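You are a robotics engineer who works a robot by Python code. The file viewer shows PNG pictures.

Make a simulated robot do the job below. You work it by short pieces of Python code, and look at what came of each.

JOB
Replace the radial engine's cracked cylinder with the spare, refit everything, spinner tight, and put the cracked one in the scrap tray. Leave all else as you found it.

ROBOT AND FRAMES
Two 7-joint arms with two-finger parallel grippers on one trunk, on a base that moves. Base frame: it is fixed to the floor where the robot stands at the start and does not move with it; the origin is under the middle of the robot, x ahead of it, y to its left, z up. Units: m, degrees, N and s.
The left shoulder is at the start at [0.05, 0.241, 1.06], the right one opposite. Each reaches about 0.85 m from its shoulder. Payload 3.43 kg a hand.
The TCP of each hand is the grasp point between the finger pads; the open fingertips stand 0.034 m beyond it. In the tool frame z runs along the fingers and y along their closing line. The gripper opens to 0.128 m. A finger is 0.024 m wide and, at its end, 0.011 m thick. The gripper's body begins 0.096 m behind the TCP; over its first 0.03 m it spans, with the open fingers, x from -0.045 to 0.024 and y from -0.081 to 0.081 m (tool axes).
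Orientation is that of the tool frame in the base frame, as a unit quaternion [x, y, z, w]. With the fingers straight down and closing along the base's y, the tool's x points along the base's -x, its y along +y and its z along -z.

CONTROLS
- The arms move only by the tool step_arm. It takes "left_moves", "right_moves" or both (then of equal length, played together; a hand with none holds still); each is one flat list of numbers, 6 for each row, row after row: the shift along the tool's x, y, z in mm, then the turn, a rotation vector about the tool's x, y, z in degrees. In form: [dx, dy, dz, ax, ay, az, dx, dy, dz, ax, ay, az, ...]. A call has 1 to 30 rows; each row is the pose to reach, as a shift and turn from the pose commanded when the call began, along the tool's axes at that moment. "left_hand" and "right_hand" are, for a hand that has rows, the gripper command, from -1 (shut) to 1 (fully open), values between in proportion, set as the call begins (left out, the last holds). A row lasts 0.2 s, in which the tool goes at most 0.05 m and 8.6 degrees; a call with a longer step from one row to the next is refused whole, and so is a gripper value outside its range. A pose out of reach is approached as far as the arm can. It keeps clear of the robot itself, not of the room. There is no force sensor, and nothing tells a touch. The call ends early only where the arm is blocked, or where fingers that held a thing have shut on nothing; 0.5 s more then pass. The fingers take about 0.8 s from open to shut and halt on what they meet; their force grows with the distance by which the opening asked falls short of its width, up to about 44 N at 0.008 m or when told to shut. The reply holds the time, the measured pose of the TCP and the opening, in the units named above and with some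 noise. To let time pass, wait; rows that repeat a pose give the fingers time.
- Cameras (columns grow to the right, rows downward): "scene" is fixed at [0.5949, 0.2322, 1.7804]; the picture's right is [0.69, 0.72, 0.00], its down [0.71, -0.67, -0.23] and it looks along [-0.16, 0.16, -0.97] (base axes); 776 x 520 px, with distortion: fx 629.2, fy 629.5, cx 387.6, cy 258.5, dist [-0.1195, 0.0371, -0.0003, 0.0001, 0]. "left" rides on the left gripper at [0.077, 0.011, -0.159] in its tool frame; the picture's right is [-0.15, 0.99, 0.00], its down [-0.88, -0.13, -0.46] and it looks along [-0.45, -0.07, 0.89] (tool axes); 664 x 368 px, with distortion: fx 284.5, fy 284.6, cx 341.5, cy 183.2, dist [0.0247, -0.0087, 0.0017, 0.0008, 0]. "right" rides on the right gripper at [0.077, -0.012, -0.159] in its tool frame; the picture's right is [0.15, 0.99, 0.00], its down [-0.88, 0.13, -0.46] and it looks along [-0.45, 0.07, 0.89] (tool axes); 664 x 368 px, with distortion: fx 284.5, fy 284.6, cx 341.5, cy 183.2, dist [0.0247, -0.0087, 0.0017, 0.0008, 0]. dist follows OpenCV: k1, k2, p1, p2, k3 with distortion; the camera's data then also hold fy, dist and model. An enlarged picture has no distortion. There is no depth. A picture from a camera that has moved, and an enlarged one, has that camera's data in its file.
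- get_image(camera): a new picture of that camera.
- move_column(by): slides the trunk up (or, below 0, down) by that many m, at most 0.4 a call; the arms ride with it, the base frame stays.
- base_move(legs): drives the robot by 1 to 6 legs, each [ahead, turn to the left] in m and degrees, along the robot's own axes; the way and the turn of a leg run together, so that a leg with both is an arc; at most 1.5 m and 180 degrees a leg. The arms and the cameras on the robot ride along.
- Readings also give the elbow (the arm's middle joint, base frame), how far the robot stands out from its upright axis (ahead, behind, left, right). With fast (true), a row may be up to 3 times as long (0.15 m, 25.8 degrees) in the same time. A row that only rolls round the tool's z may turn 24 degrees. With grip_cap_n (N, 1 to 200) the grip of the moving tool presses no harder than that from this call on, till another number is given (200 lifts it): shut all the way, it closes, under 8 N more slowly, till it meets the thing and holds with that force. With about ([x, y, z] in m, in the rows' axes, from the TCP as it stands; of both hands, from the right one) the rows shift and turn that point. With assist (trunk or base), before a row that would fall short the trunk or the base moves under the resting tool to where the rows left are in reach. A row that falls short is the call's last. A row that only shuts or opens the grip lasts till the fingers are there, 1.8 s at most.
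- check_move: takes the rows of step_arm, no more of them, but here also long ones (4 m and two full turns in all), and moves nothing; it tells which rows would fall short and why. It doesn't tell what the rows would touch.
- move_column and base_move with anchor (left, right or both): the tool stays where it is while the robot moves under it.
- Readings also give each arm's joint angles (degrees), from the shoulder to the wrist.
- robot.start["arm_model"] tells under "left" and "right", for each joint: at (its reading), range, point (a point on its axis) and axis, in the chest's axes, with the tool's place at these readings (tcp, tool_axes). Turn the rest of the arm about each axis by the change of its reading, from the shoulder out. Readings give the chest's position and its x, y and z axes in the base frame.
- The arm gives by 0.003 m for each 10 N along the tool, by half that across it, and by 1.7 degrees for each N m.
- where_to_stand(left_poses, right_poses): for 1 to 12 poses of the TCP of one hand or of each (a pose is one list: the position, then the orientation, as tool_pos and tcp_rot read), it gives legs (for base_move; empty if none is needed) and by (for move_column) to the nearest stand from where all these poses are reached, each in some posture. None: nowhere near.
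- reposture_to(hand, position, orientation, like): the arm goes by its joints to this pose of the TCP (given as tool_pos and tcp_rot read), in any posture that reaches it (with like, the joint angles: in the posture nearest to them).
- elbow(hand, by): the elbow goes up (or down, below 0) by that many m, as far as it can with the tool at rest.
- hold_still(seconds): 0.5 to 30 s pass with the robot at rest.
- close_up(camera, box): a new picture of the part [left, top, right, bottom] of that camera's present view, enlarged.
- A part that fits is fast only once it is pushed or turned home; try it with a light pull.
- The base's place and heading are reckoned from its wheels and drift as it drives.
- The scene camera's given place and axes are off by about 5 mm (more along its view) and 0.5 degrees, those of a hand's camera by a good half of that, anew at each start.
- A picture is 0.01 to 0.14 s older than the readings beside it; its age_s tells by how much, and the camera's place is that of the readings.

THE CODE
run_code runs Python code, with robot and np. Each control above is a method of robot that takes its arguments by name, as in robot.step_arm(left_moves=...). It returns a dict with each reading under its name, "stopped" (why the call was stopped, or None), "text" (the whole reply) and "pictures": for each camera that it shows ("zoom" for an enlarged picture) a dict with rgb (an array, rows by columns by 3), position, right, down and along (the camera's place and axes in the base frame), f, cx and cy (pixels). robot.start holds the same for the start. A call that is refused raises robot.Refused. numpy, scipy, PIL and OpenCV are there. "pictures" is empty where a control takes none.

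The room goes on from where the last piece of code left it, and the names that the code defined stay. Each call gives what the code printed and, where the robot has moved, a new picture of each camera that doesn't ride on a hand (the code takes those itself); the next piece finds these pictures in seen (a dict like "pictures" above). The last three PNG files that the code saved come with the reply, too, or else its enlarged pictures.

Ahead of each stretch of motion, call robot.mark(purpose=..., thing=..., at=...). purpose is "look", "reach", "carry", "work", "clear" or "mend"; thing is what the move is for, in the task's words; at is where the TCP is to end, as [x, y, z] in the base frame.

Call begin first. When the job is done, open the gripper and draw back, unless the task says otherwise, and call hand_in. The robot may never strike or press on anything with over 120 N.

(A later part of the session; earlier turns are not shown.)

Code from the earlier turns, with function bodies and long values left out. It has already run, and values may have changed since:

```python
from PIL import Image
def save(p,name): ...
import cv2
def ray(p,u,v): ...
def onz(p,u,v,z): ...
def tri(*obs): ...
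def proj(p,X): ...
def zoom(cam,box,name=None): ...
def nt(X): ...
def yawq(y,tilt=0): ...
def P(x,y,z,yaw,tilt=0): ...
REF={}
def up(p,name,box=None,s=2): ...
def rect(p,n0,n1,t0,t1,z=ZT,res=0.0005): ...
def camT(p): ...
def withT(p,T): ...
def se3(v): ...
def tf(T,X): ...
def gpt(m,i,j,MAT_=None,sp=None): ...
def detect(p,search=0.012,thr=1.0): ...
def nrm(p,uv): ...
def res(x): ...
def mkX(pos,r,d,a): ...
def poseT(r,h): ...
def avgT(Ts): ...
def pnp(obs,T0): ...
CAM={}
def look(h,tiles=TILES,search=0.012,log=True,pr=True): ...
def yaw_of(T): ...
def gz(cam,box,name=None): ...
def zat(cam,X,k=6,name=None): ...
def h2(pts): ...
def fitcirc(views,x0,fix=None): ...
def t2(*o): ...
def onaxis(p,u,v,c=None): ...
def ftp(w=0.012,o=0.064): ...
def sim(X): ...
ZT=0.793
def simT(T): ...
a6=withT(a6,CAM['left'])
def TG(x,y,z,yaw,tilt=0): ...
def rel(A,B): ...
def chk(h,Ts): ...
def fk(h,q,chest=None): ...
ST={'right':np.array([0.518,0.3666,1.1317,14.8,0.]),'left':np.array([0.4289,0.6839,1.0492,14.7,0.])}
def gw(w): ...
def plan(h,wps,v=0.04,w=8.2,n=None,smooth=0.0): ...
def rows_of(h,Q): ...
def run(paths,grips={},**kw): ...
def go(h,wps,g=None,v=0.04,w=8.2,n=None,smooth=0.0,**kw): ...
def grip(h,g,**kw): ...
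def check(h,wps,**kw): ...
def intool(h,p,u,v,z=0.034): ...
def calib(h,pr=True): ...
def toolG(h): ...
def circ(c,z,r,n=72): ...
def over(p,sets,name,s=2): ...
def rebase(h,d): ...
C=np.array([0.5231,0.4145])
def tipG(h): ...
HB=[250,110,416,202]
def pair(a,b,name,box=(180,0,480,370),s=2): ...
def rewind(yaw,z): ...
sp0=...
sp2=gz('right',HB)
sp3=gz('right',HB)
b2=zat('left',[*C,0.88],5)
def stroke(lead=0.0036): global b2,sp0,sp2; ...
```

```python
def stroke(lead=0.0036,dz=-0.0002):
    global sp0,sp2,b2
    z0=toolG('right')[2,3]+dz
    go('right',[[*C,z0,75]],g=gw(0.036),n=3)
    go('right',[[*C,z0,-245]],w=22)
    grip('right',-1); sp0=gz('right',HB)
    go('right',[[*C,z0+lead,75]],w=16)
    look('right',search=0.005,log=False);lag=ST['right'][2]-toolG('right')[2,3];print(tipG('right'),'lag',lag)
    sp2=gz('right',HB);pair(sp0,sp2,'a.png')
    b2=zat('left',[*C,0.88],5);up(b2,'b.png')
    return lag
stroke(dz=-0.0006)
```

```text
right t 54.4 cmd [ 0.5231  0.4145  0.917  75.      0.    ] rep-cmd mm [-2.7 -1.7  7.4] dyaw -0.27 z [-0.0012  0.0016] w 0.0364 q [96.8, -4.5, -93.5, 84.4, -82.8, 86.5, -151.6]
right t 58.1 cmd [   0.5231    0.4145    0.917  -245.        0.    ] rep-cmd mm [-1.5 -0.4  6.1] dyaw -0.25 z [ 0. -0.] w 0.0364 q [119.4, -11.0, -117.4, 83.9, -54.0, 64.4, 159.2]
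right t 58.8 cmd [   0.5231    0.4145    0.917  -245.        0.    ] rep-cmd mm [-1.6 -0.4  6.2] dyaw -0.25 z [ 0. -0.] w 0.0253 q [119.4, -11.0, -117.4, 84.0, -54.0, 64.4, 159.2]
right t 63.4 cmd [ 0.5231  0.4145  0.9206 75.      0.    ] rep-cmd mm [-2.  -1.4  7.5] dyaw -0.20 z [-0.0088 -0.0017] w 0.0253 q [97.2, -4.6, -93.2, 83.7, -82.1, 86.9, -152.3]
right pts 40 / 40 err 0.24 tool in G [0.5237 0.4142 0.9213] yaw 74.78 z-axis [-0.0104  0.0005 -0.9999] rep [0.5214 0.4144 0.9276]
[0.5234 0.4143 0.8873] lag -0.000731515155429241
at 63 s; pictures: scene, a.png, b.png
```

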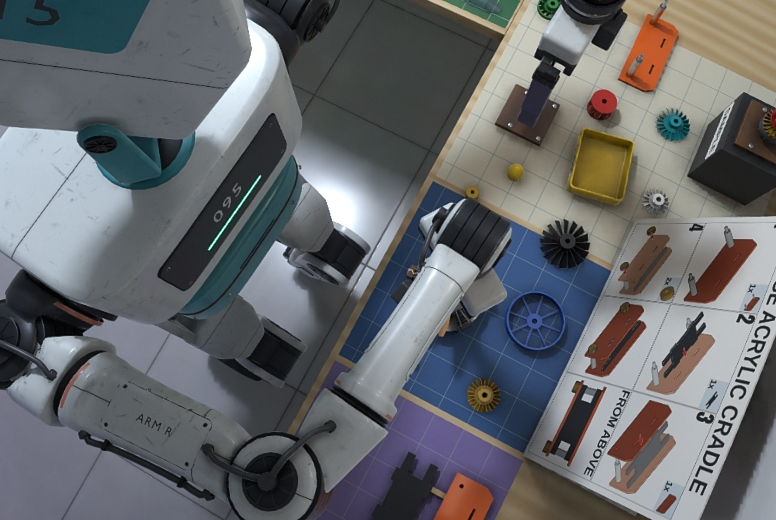

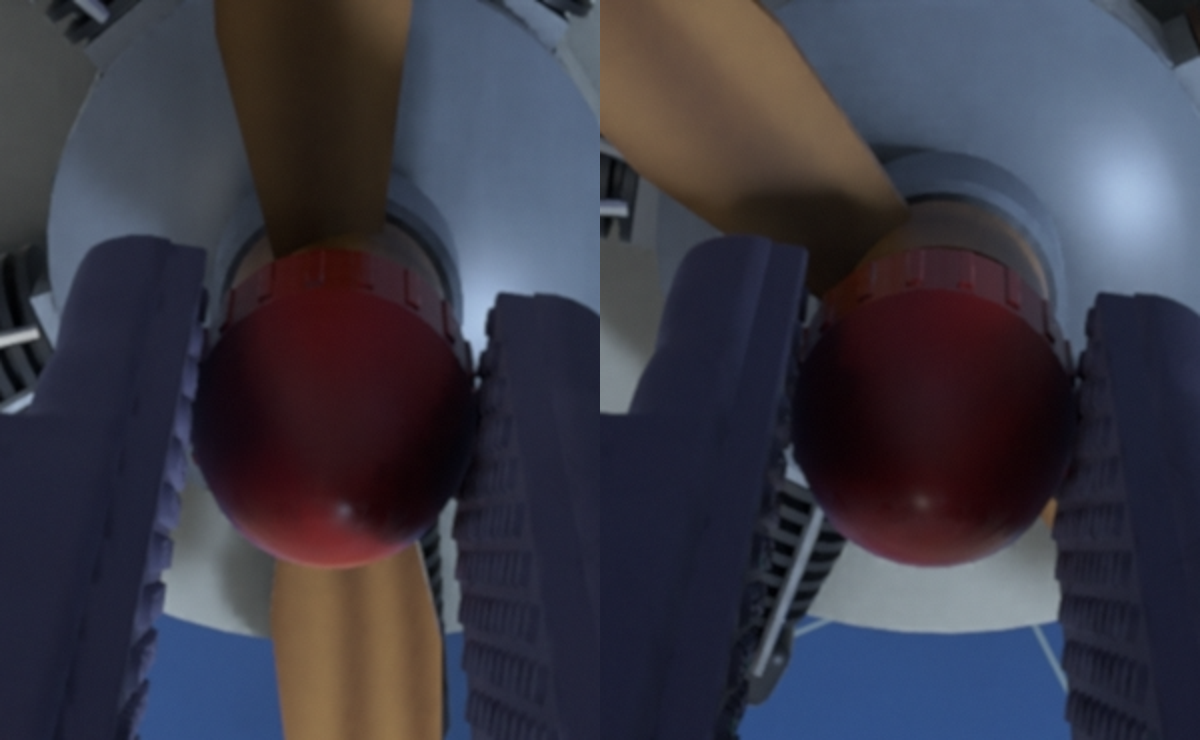

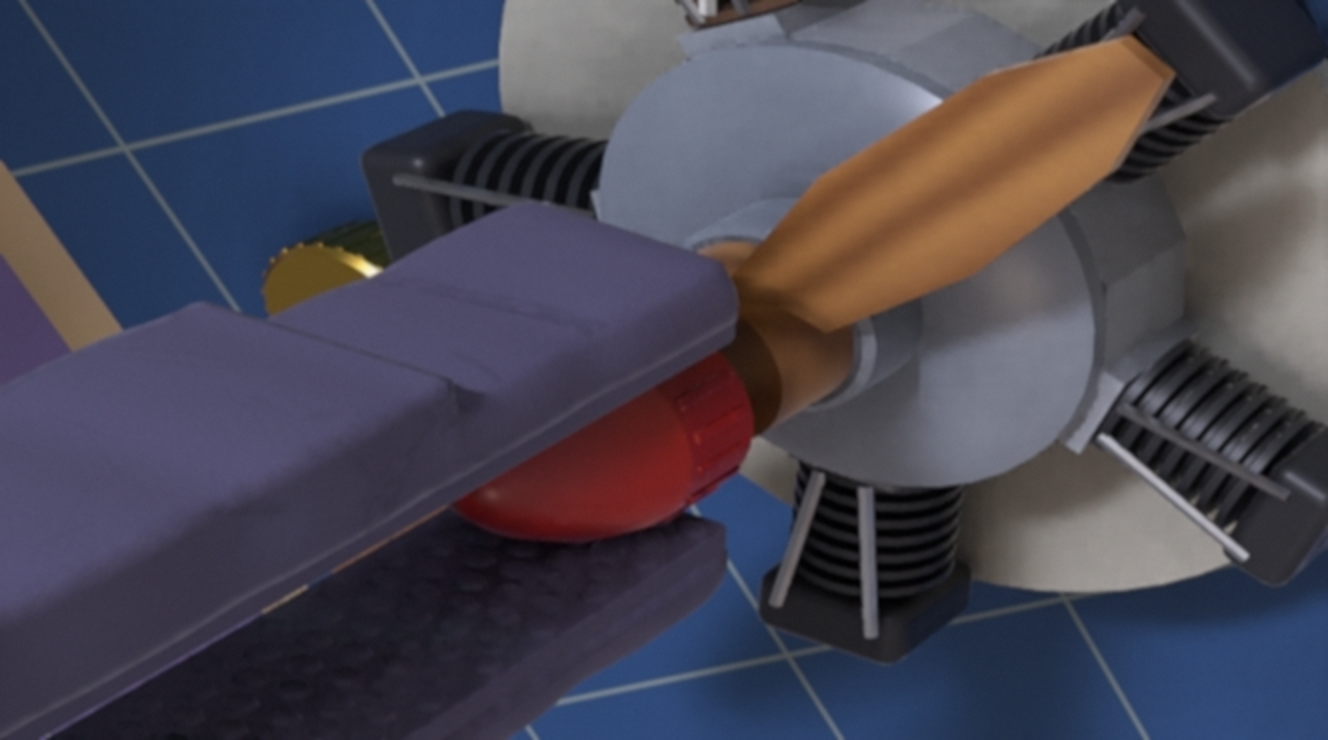

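```python
look('left',search=0.005,log=False);b2=withT(b2,CAM['left'])
tp=tipG('right');fx={0:C[0],1:C[1]}
print('spinner bottom',fitcirc([(b2,h2([(752,420),(742,378),(722,353),(745,460)]))],[*C,.885,.013],{**fx,3:0.0128}),tp)
print('orig bottom',fitcirc([(a6,h2([(640,252),(728,273),(790,325),(820,385),(810,450)]))],[*C,.885,.013],{**fx,3:0.0128}))
print('hub top',fitcirc([(b2,h2([(781,390),(772,355),(750,325),(775,420)]))],[*C,.877,.011],{**fx,3:0.011}))
def topmap(ps,x0,x1,y0,y1,z=None,res=0.0005):
    z=ZT if z is None else z
    Xg,Yg=np.meshgrid(np.arange(x0,x1,res),np.arange(y1,y0,-res));Pp=np.stack([Xg,Yg,np.full(Xg.shape,z)],-1).reshape(-1,3)
    im=np.zeros((*Xg.shape,3),np.uint8)
    for p in ps:
        uv=proj(p,Pp).reshape(*Xg.shape,2).astype(np.float32);H,W=p['rgb'].shape[:2]
        m=(uv[...,0]>0)&(uv[...,0]<W-1)&(uv[...,1]>0)&(uv[...,1]<H-1)
        im[m]=cv2.remap(p['rgb'],uv[...,0],uv[...,1],cv2.INTER_CUBIC)[m]
    return im
im=topmap([REF['blue'],REF['purple']],0.40,0.82,0.0,0.55)
px=lambda x,y:(int((x-0.40)/0.0005),int((0.55-y)/0.0005))
PS=np.array([0.615,0.325]);PC=np.array([0.635,0.228]);PP=np.array([0.605,0.125])
cv2.circle(im,px(*PS),26,(255,0,0),2);cv2.circle(im,px(*PC),64,(200,200,200),2)
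d=np.array([np.cos(np.radians(126)),np.sin(np.radians(126))])*0.075;cv2.line(im,px(*(PP-d)),px(*(PP+d)),(255,160,0),30)
for x in np.arange(0.45,0.8,0.05): cv2.putText(im,'%.2f'%x,px(x,0.005),0,0.5,(255,255,0),1)
for y in np.arange(0.05,0.55,0.05): cv2.putText(im,'%.2f'%y,px(0.40,y),0,0.5,(255,255,0),1)
Image.fromarray(im).save('a.png')
```

```text
left pts 92 / 92 err 0.20 tool in G [0.4303 0.6838 1.0467] yaw 14.68 z-axis [ 0.0021 -0.0021 -1.    ] rep [0.4282 0.6829 1.0533]
spinner bottom (array([0.5231, 0.4145, 0.8847, 0.0128]), 0.26) [0.5234 0.4143 0.8873]
orig bottom (array([0.5231, 0.4145, 0.8767, 0.0128]), 0.23)
hub top (array([0.5231, 0.4145, 0.8765, 0.011 ]), 0.13)
at 63 s; pictures: a.png
```

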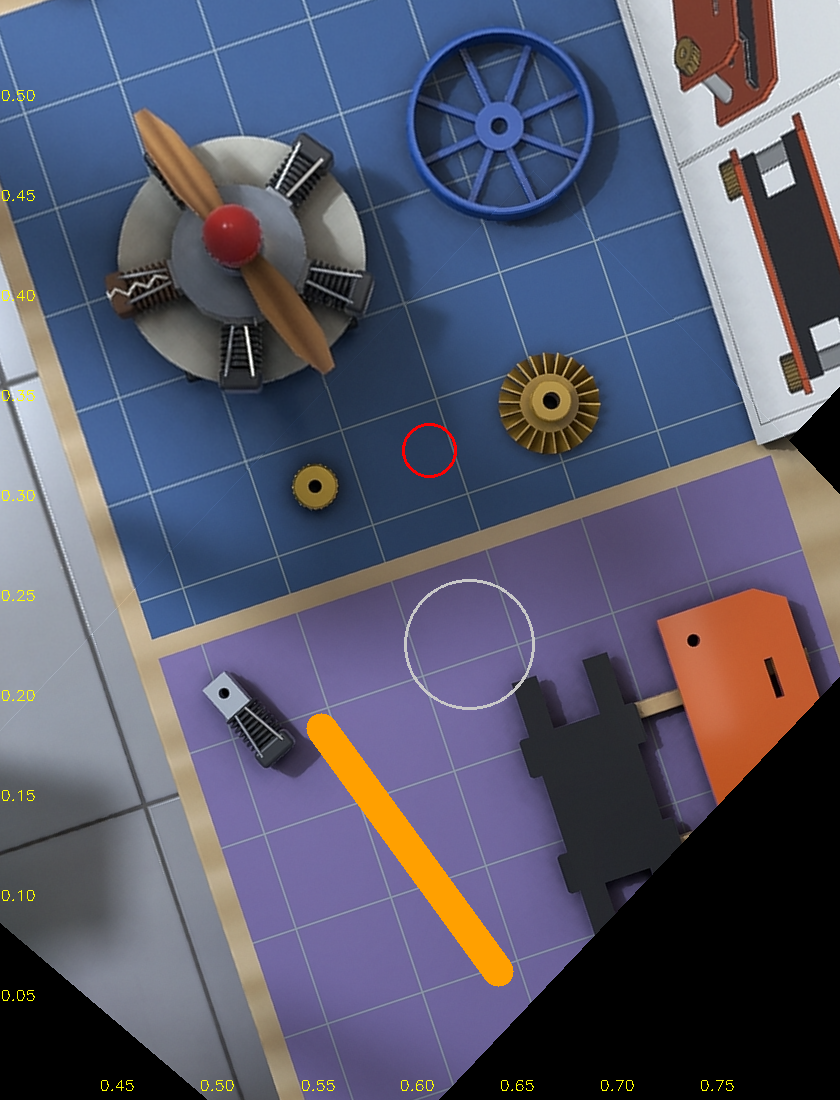

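```python
PS=np.array([0.615,0.315]);PC=np.array([0.603,0.220]);PP=np.array([0.615,0.10])
wp=[[*C,0.950,75],[*PS,0.935,5],[*PS,0.845,0],[*PS,0.8293,0]];vv=[0.012,0.03,0.03,0.007]
n_,t_=check('right',wp,v=vv,smooth=1.0);print(n_,t_)
if 'short' not in t_:
    robot.mark(purpose='carry',thing='spinner',at=[float(PS[0]),float(PS[1]),0.836])
    go('right',wp,v=vv,smooth=1.0)
    look('right',search=0.005);print(tipG('right'))
    sp3=gz('right',HB);pair(sp2,sp3,'a.png')
    look('left',search=0.005,log=False)
    b2=zat('left',[*C,0.87],6);up(b2,'b.png')
    b3=zat('scene',[*C,0.87],6);up(b3,'c.png')
```

```text
18 every row is in reach
right t 67.3 cmd [0.615  0.315  0.8293 0.     0.    ] rep-cmd mm [-2.  -1.4  6.7] dyaw -0.23 z [0.002 0.004] w 0.0253 q [91.1, 13.5, -103.7, 89.6, -88.9, 76.4, -89.4]
right pts 31 / 31 err 0.14 tool in G [0.6148 0.3145 0.8291] yaw -0.18 z-axis [ 0.0002  0.0061 -1.    ] rep [0.6139 0.3156 0.8372]
[0.6148 0.3147 0.7951]
left pts 97 / 97 err 0.20 tool in G [0.4304 0.6836 1.0467] yaw 14.68 z-axis [ 0.0018 -0.0019 -1.    ] rep [0.4283 0.6825 1.0541]
at 67 s; pictures: scene, a.png, b.png, c.png
```

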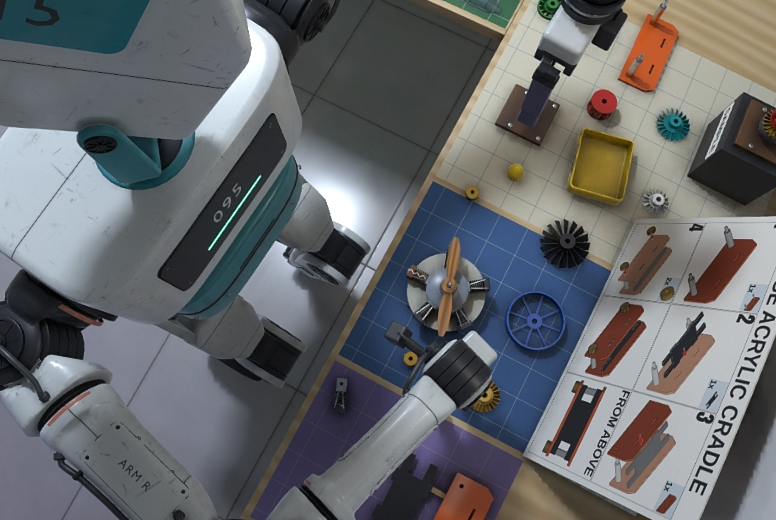

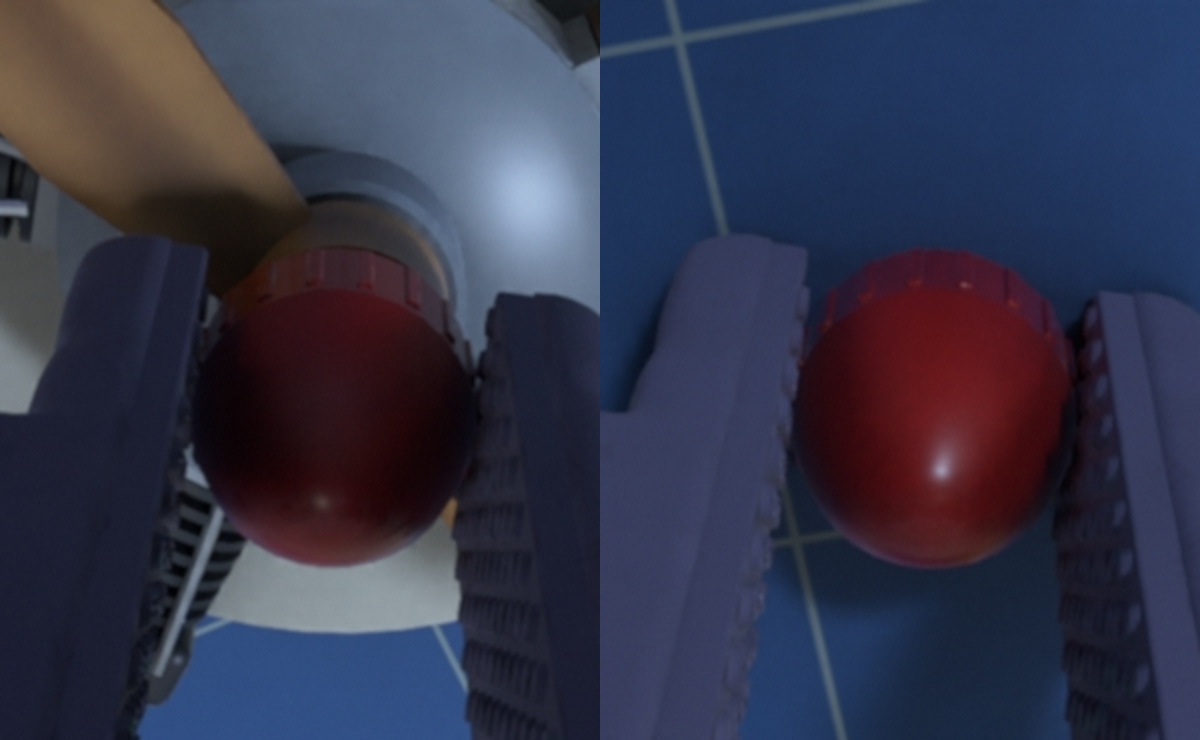

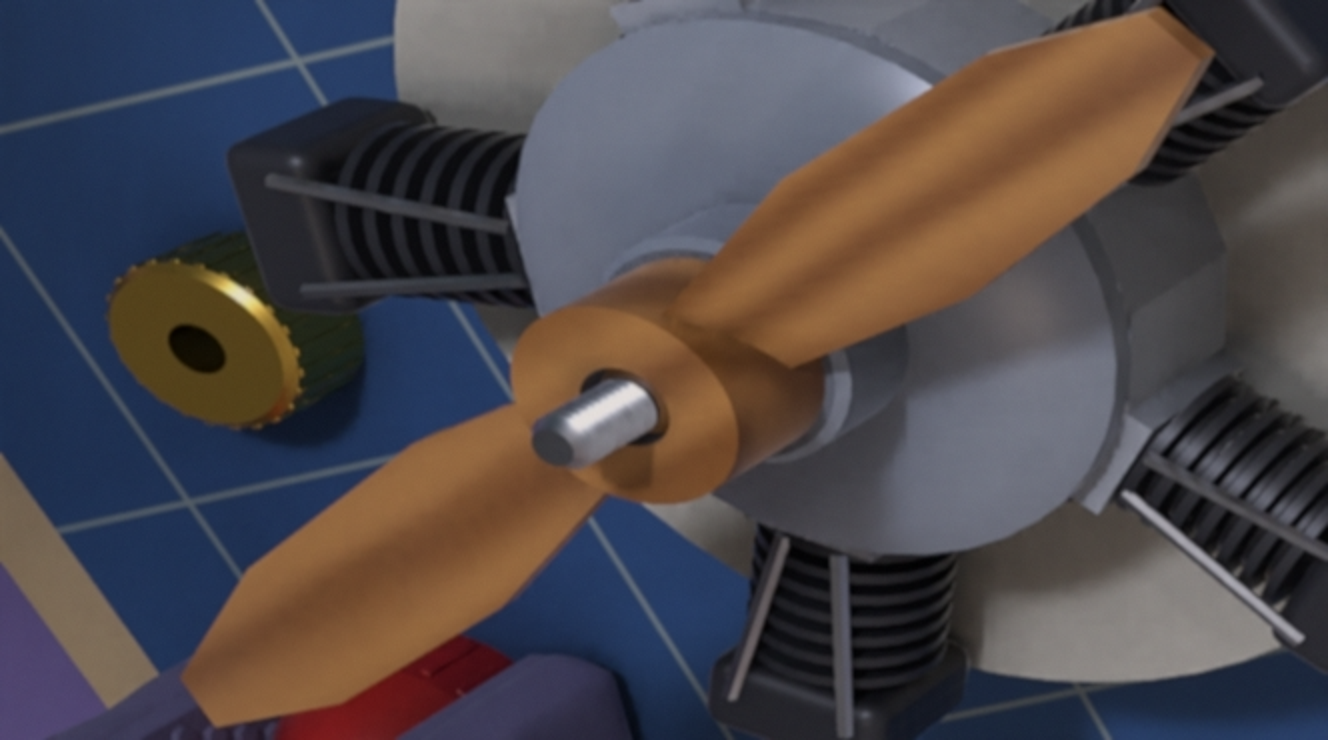

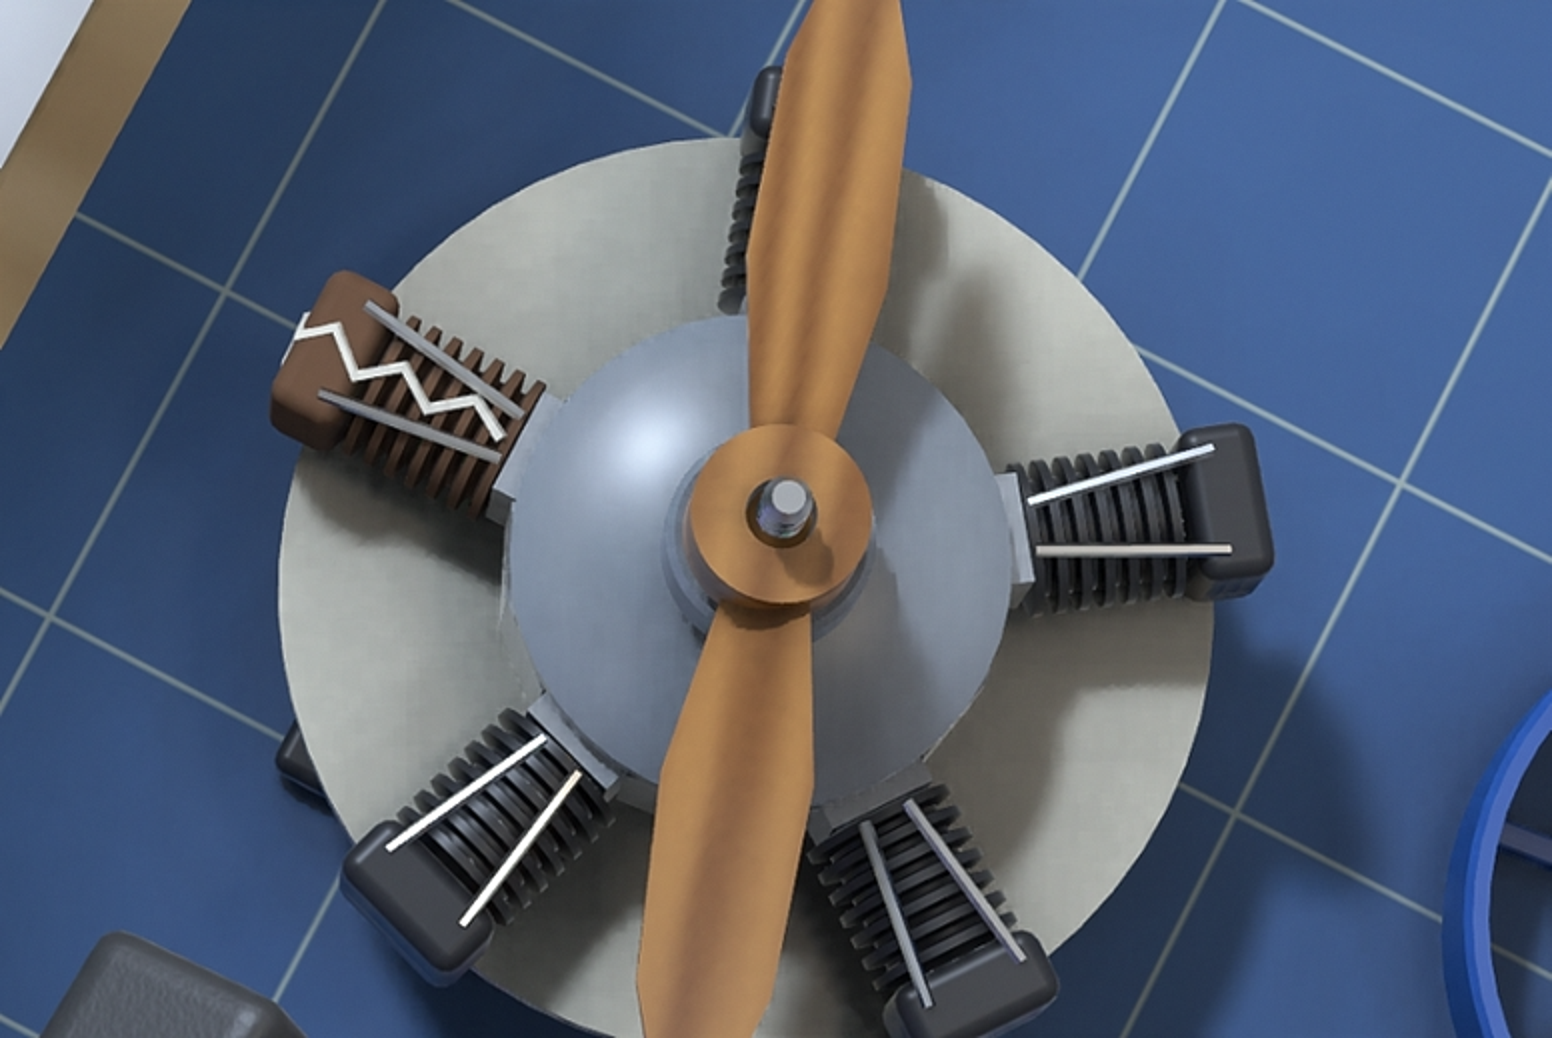

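```python
print('shaft top',t2((b2,551,446),(b3,789,495)),'hub',t2((b2,624,405),(b3,781,513)))
REF['nospin_l']=b2;REF['nospin_s']=b3
YP=-53.8
robot.mark(purpose='clear',thing='spinner',at=[float(PS[0]),float(PS[1]),0.88])
grip('right',gw(0.044))
sp4=gz('right',HB);pair(sp3,sp4,'a.png')
robot.mark(purpose='reach',thing='propeller',at=[float(C[0]),float(C[1]),0.905])
wp=[[*PS,0.875,0],[0.60,0.33,0.94,-12],[*C,0.94,YP],[*C,0.8985,YP]];vv=[0.025,0.035,0.03,0.013]
go('right',wp,v=vv,smooth=1.0)
look('right',search=0.005);print(tipG('right'))
b1=zat('right',[*C,0.87],3);up(b1,'b.png')
b2=zat('left',[*C,0.87],4);up(b2,'c.png')
```

```text
shaft top (array([0.5231, 0.4147, 0.8871]), [np.float64(0.1), np.float64(0.1)]) hub (array([0.5232, 0.4146, 0.8764]), [np.float64(0.0), np.float64(0.0)])
right t 67.8 cmd [0.615  0.315  0.8293 0.     0.    ] rep-cmd mm [-1.3 -0.5  7.5] dyaw -0.11 z [0.002 0.004] w 0.0444 q [91.2, 13.6, -103.6, 89.7, -88.8, 76.5, -89.4]
right t 71.1 cmd [  0.5231   0.4145   0.8985 -53.8      0.    ] rep-cmd mm [-1.6 -2.2  6.1] dyaw 0.05 z [ 0.0009 -0.0027] w 0.0444 q [101.0, -5.9, -101.5, 84.0, -77.6, 79.1, -23.9]
right pts 29 / 29 err 0.23 tool in G [0.5232 0.4143 0.8983] yaw -53.89 z-axis [ 0.0037 -0.0023 -1.    ] rep [0.5222 0.4141 0.906 ]
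[0.5233 0.4142 0.8643]
at 71 s; pictures: scene, a.png, b.png, c.png
```

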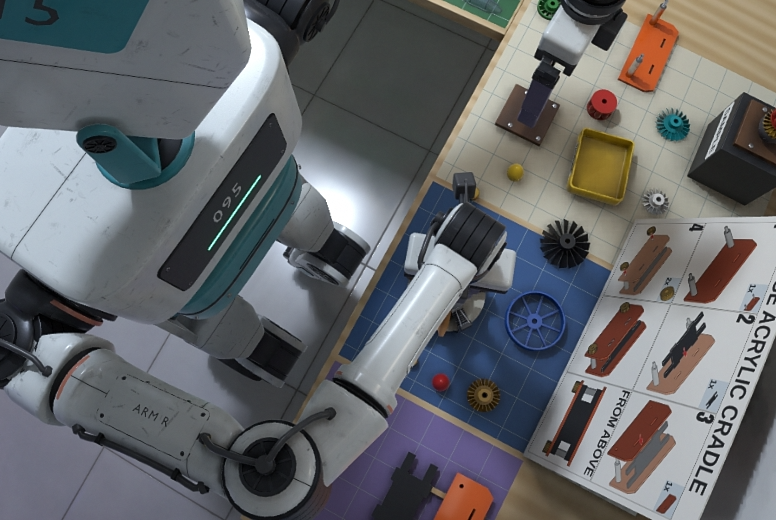

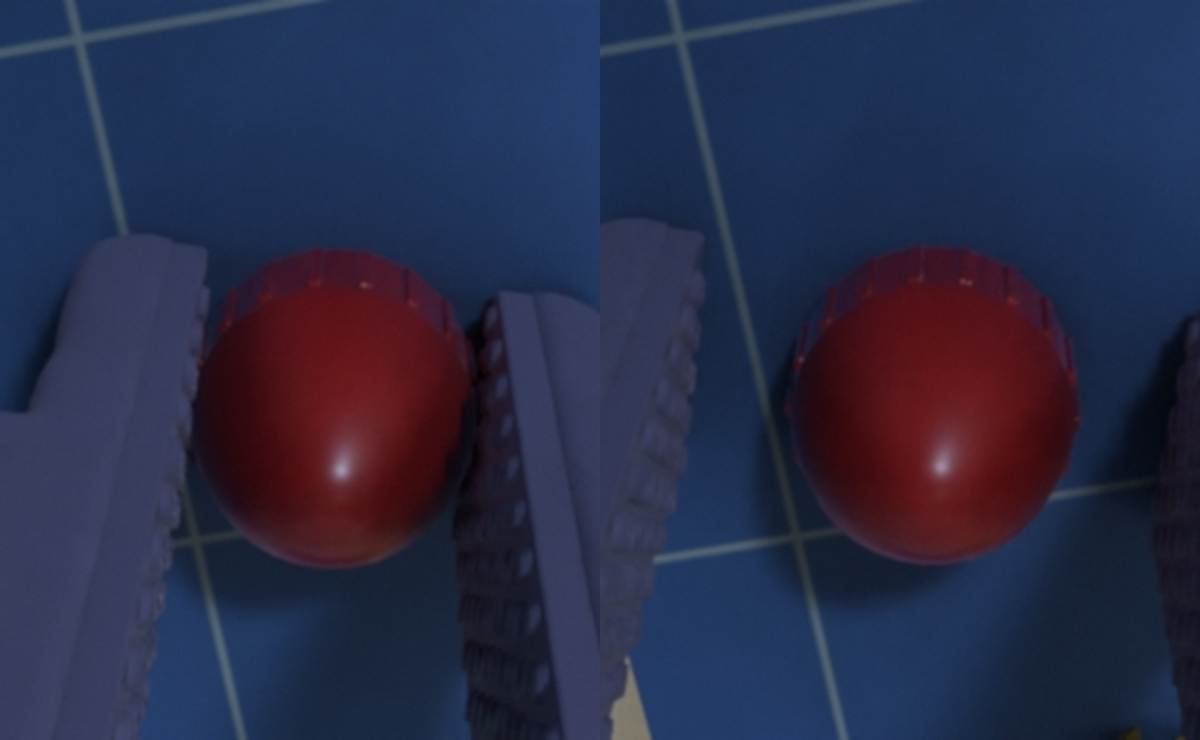

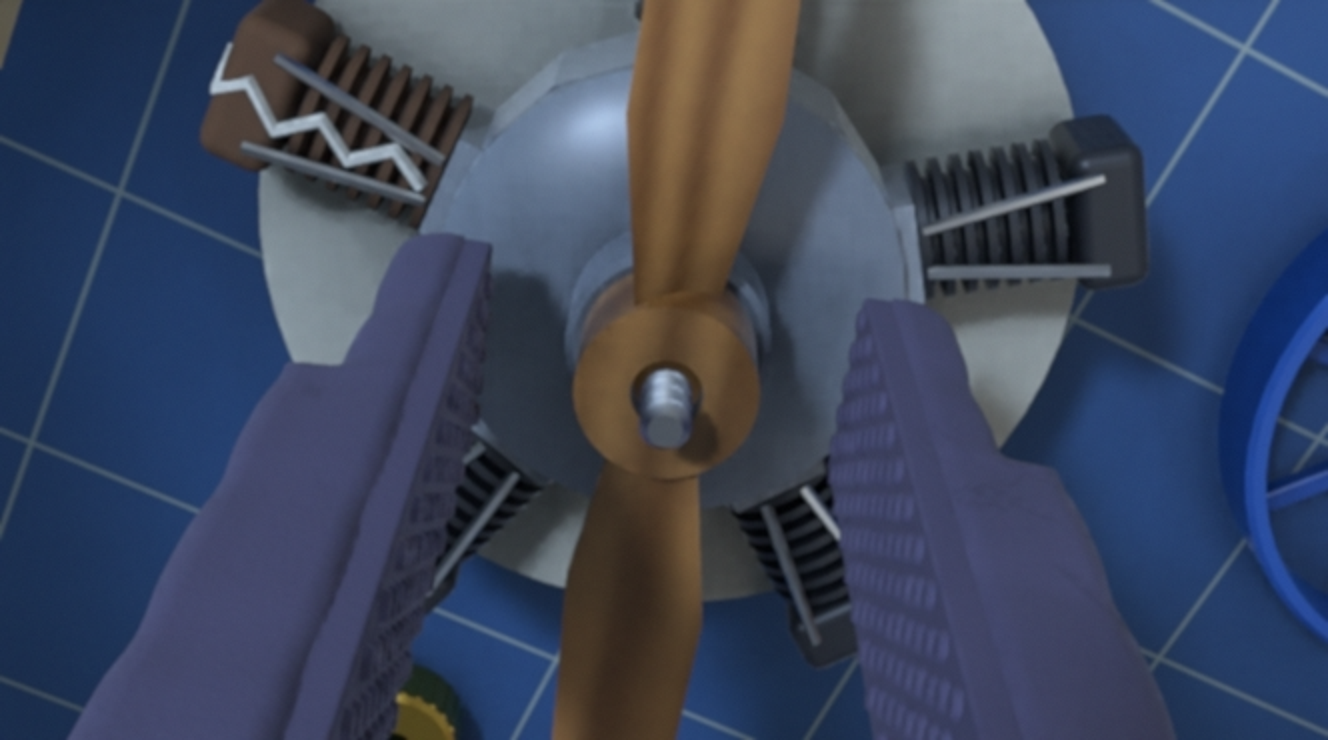

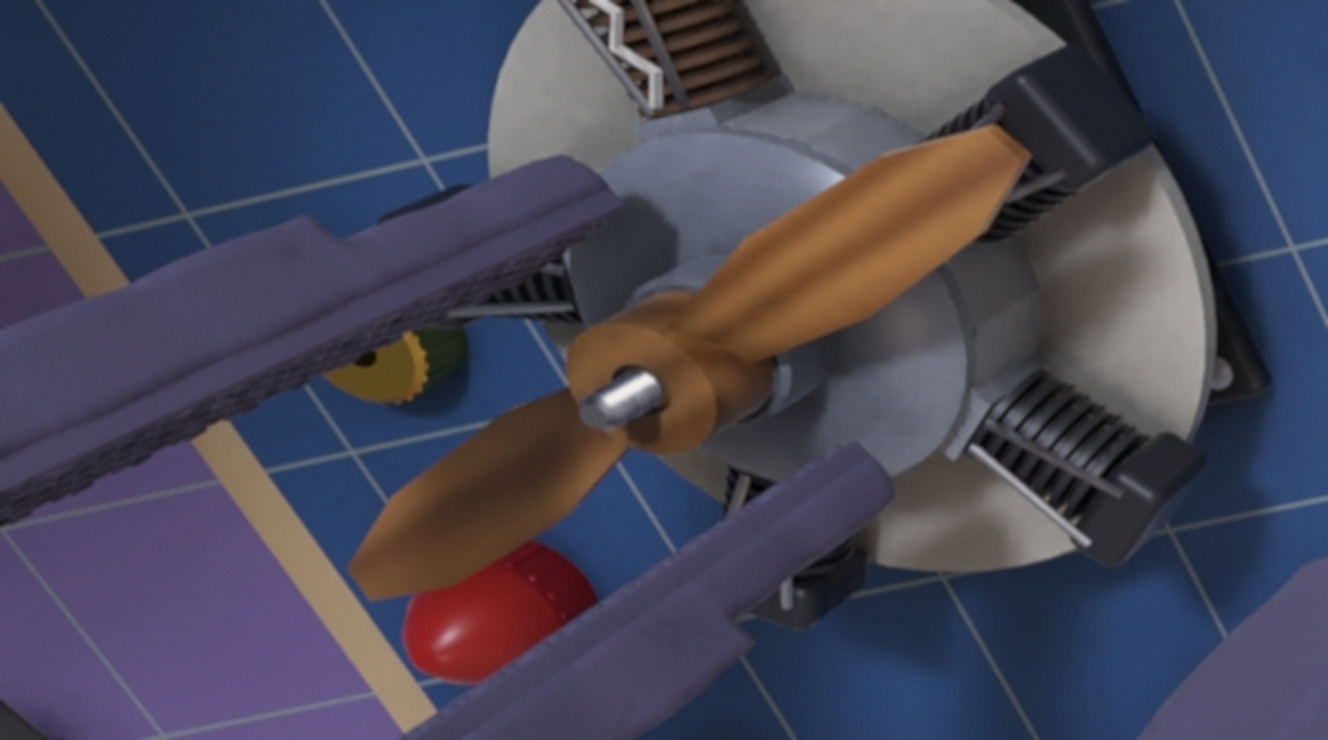

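```python
C=np.array([0.5231,0.4146])
grip('right',-1); pr0=gz('right',HB)
robot.mark(purpose='carry',thing='propeller',at=[float(PP[0]),float(PP[1]),0.836])
go('right',[[*C,0.94,YP]],v=0.009)
look('right',search=0.005);print(tipG('right'))
pr1=gz('right',HB);pair(pr0,pr1,'a.png')
b2=zat('left',[*C,0.88],4);up(b2,'c.png')
```

```text
right t 71.8 cmd [  0.5231   0.4145   0.8985 -53.8      0.    ] rep-cmd mm [-1.5 -2.2  5.9] dyaw 0.05 z [ 0.0018 -0.0009] w 0.0208 q [101.0, -5.9, -101.5, 84.0, -77.6, 79.1, -23.9]
right t 73.5 cmd [  0.5231   0.4146   0.94   -53.8      0.    ] rep-cmd mm [-1.7 -0.1  6.7] dyaw 0.05 z [ 0.0018 -0.0009] w 0.0208 q [104.6, -5.4, -97.7, 83.3, -74.4, 83.1, -24.7]
right pts 34 / 34 err 0.23 tool in G [0.5233 0.4148 0.9405] yaw -53.93 z-axis [ 0.004  -0.0018 -1.    ] rep [0.5231 0.4146 0.9497]
[0.5235 0.4147 0.9065]
at 73 s; pictures: scene, a.png, c.png
```

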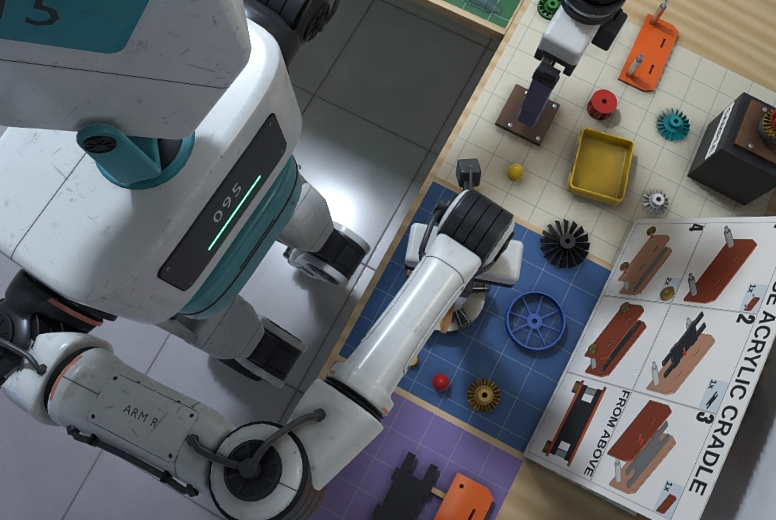

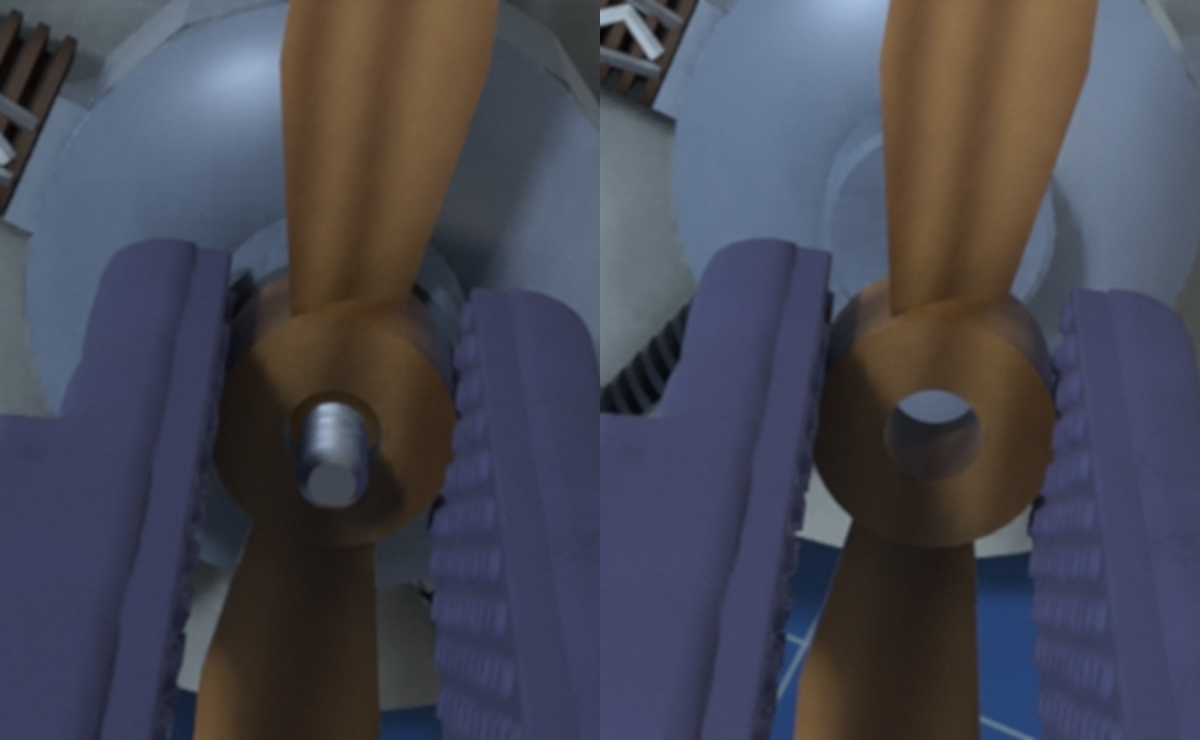

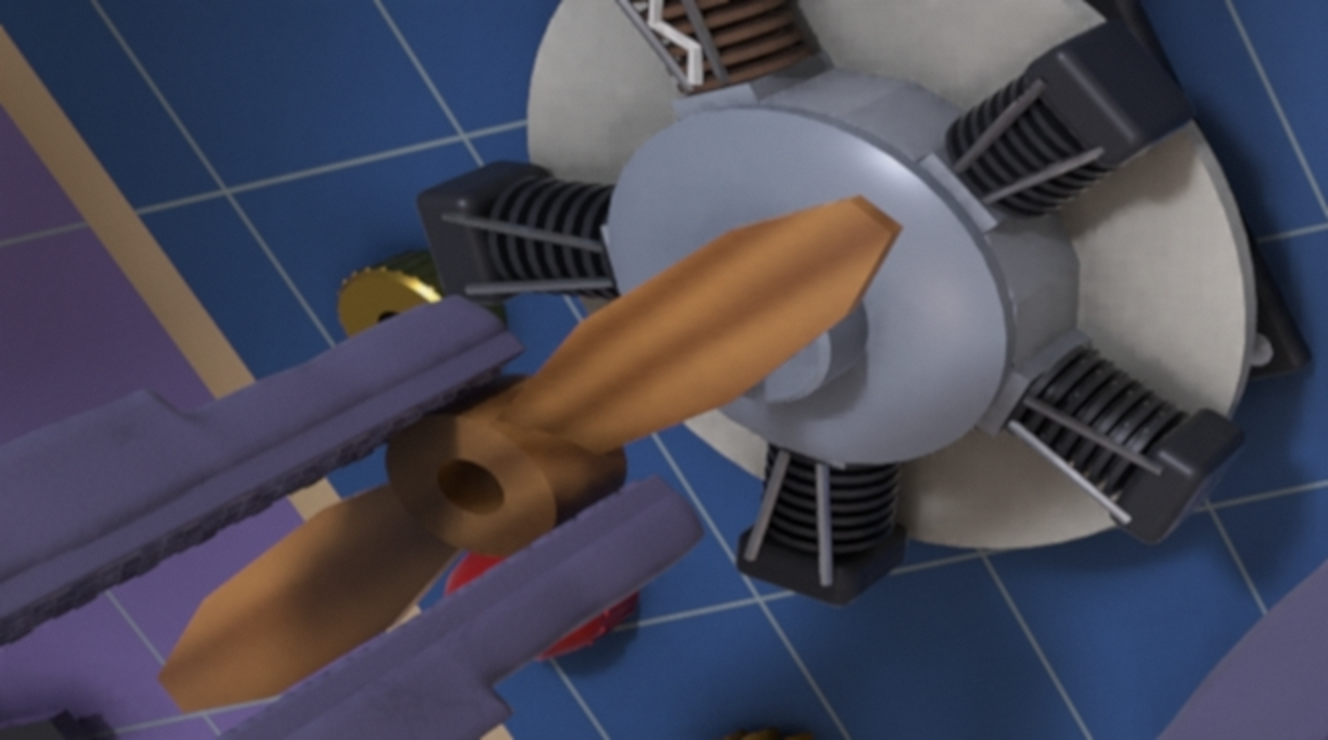

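```python
PP=np.array([0.610,0.097])
wp=[[0.55,0.32,0.94,YP],[*PP,0.88,YP],[*PP,0.843,YP],[*PP,0.8293,YP]];vv=[0.035,0.04,0.022,0.007]
n_,t_=check('right',wp,v=vv,smooth=1.0);print(n_,t_)
if 'short' not in t_:
    go('right',wp,v=vv,smooth=1.0)
    look('right',search=0.005);print(tipG('right'))
    pr2=gz('right',HB);pair(pr1,pr2,'a.png')
    look('left',search=0.005,log=False)
    b2=zat('left',[*C,0.86],6);up(b2,'b.png')
    b3=zat('scene',[*C,0.86],6);up(b3,'c.png')
```

```text
14 every row is in reach
right t 76.7 cmd [  0.61     0.097    0.8293 -53.8      0.    ] rep-cmd mm [-2.8 -2.3  6.8] dyaw 0.05 z [ 0.0018 -0.0009] w 0.0208 q [97.7, 53.3, -112.6, 119.1, -94.2, 73.6, -46.0]
right pts 21 / 21 err 0.16 tool in G [0.6088 0.0956 0.8292] yaw -53.91 z-axis [ 0.0034 -0.0009 -1.    ] rep [0.6092 0.0956 0.8364]
[0.6089 0.0956 0.7952]
left pts 99 / 99 err 0.20 tool in G [0.4304 0.6836 1.0467] yaw 14.68 z-axis [ 0.0018 -0.0018 -1.    ] rep [0.4283 0.6825 1.0541]
at 77 s; pictures: scene, a.png, b.png, c.png
```

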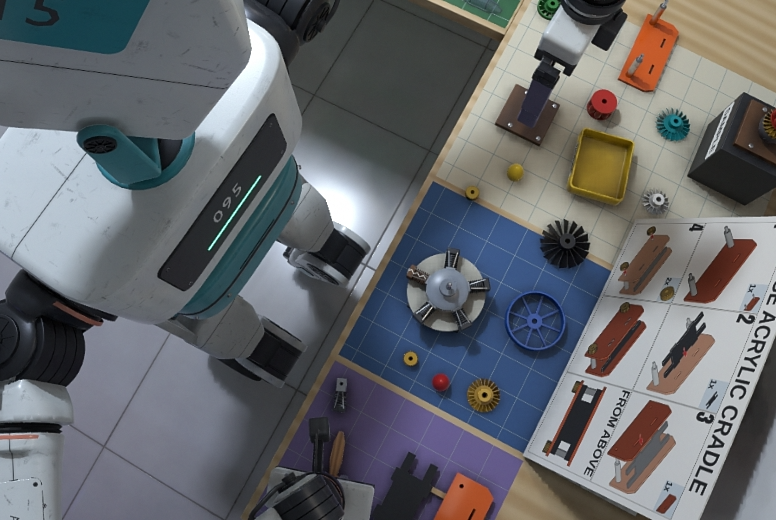

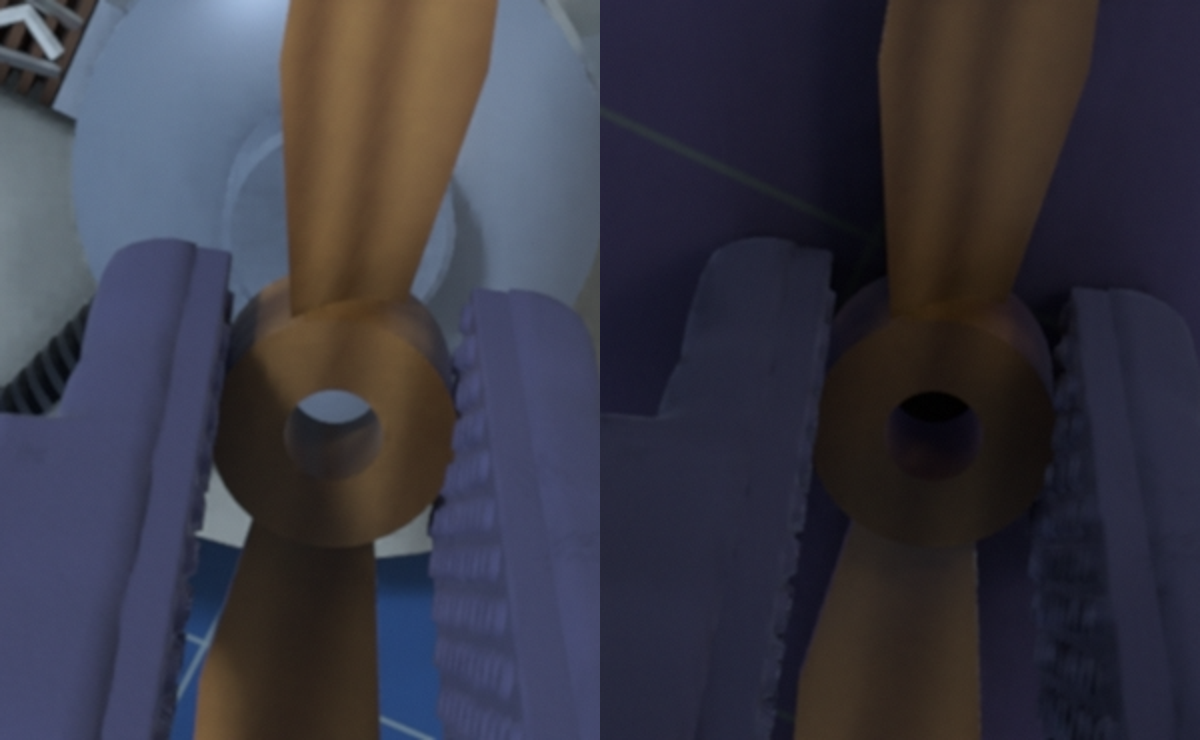

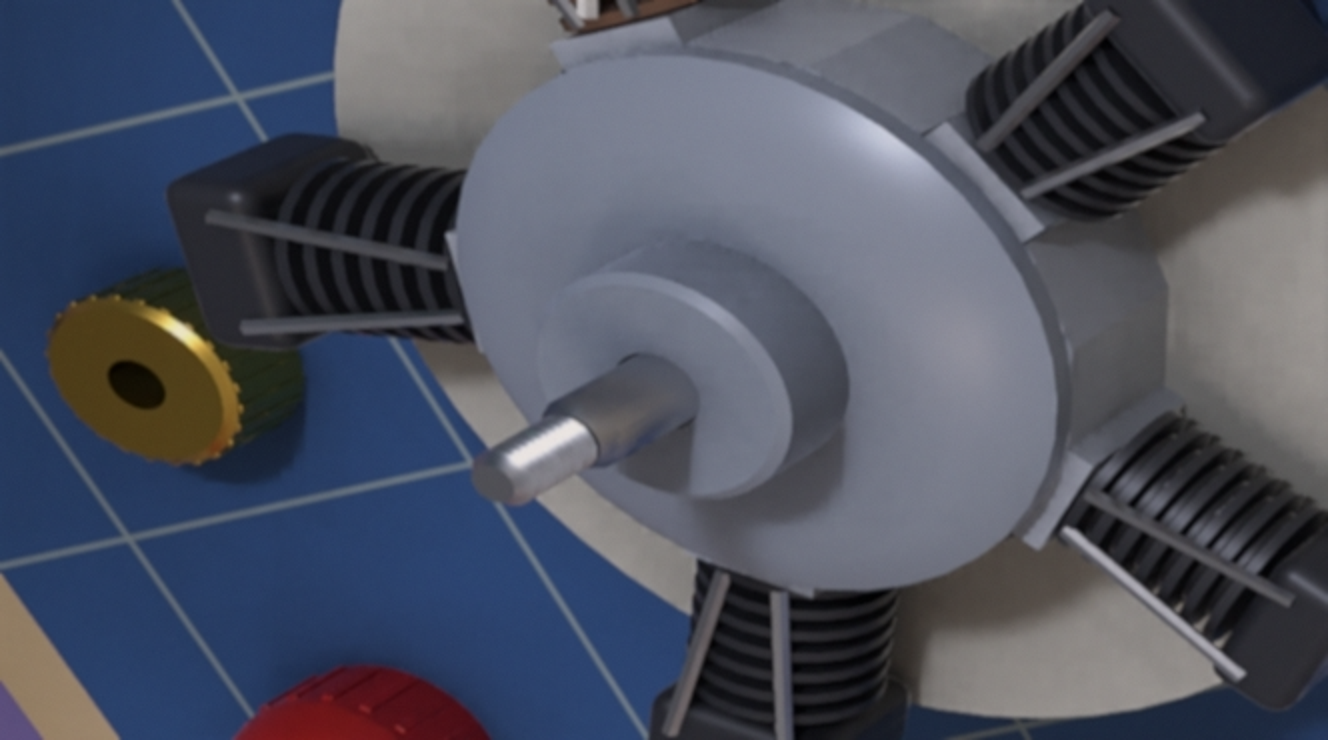

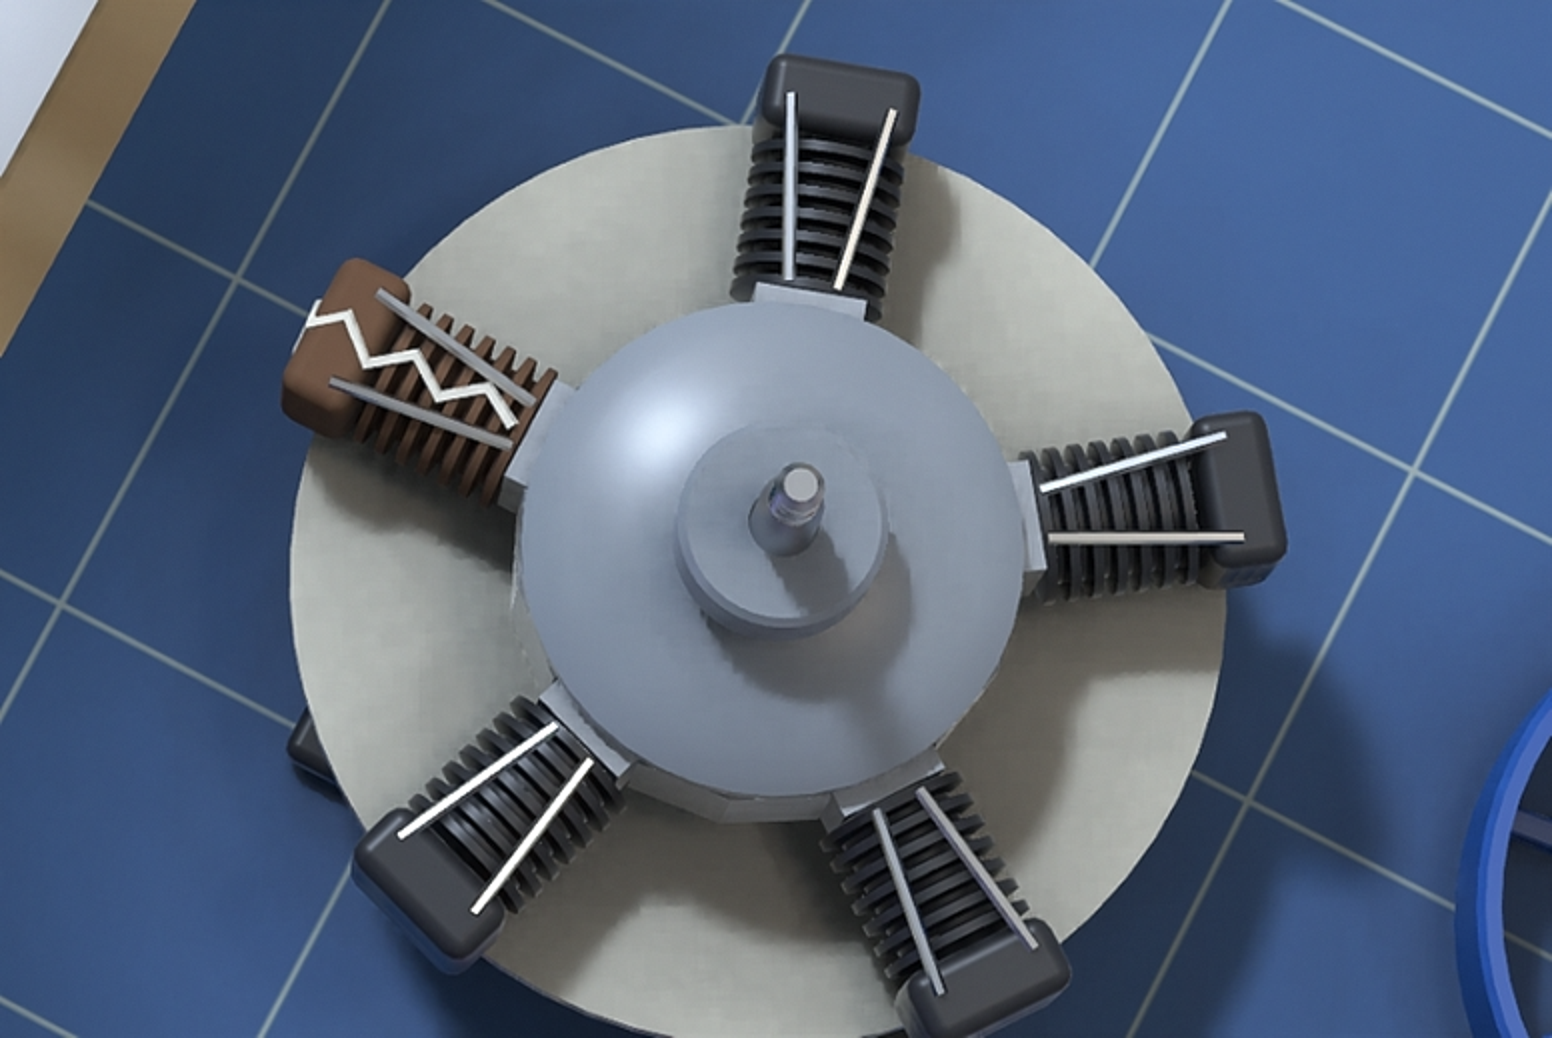

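```python
REF['cover_l']=b2;REF['cover_s']=b3
fx={0:C[0],1:C[1]}
print('boss bot',fitcirc([(b2,h2([(700,240),(770,270),(830,335),(848,390),(835,430)]))],[*C,.853,.013],fx))
print('boss top',fitcirc([(b2,h2([(620,272),(700,290),(760,345),(792,420),(775,475),(710,499),(540,350)]))],[*C,.861,.013],fx))
robot.mark(purpose='clear',thing='propeller',at=[float(PP[0]),float(PP[1]),0.87])
grip('right',gw(0.044))
look('right',search=0.005,log=False);PROP_T=toolG('right').copy()
pr3=gz('right',HB);pair(pr2,pr3,'a.png')
robot.mark(purpose='reach',thing='engine front cover',at=[float(C[0]),float(C[1]),0.895])
wp=[[*PP,0.875,YP],[0.55,0.32,0.945,YP],[*C,0.94,YP],[*C,0.888,YP]];vv=[0.025,0.04,0.035,0.014]
go('right',wp,v=vv,smooth=1.0)
look('right',search=0.005);print(tipG('right'))
b1=zat('right',[*C,0.86],3);up(b1,'b.png')
b2=zat('left',[*C,0.86],4);up(b2,'c.png')
```

```text
boss bot (array([0.5231, 0.4146, 0.8528, 0.0135]), 0.12)
boss top (array([0.5231, 0.4146, 0.8613, 0.013 ]), 0.36)
right t 77.4 cmd [  0.61     0.097    0.8293 -53.8      0.    ] rep-cmd mm [-2.7 -2.2  6.7] dyaw 0.05 z [ 0.0018 -0.0009] w 0.0437 q [97.6, 53.3, -112.5, 119.1, -94.2, 73.6, -46.0]
right pts 23 / 23 err 0.17 tool in G [0.6088 0.0957 0.829 ] yaw -53.91 z-axis [ 0.004  -0.0012 -1.    ] rep [0.6093 0.0957 0.8363]
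right t 81.0 cmd [  0.5231   0.4146   0.888  -53.8      0.    ] rep-cmd mm [-1.3 -1.5  5.5] dyaw 0.05 z [ 0.0009 -0.0027] w 0.0437 q [100.0, -6.0, -102.3, 83.9, -78.5, 78.2, -23.9]
right pts 32 / 32 err 0.23 tool in G [0.524  0.4139 0.8878] yaw -53.91 z-axis [ 0.0038 -0.0023 -1.    ] rep [0.5222 0.4138 0.8946]
[0.5241 0.4138 0.8538]
at 81 s; pictures: scene, a.png, b.png, c.png
```

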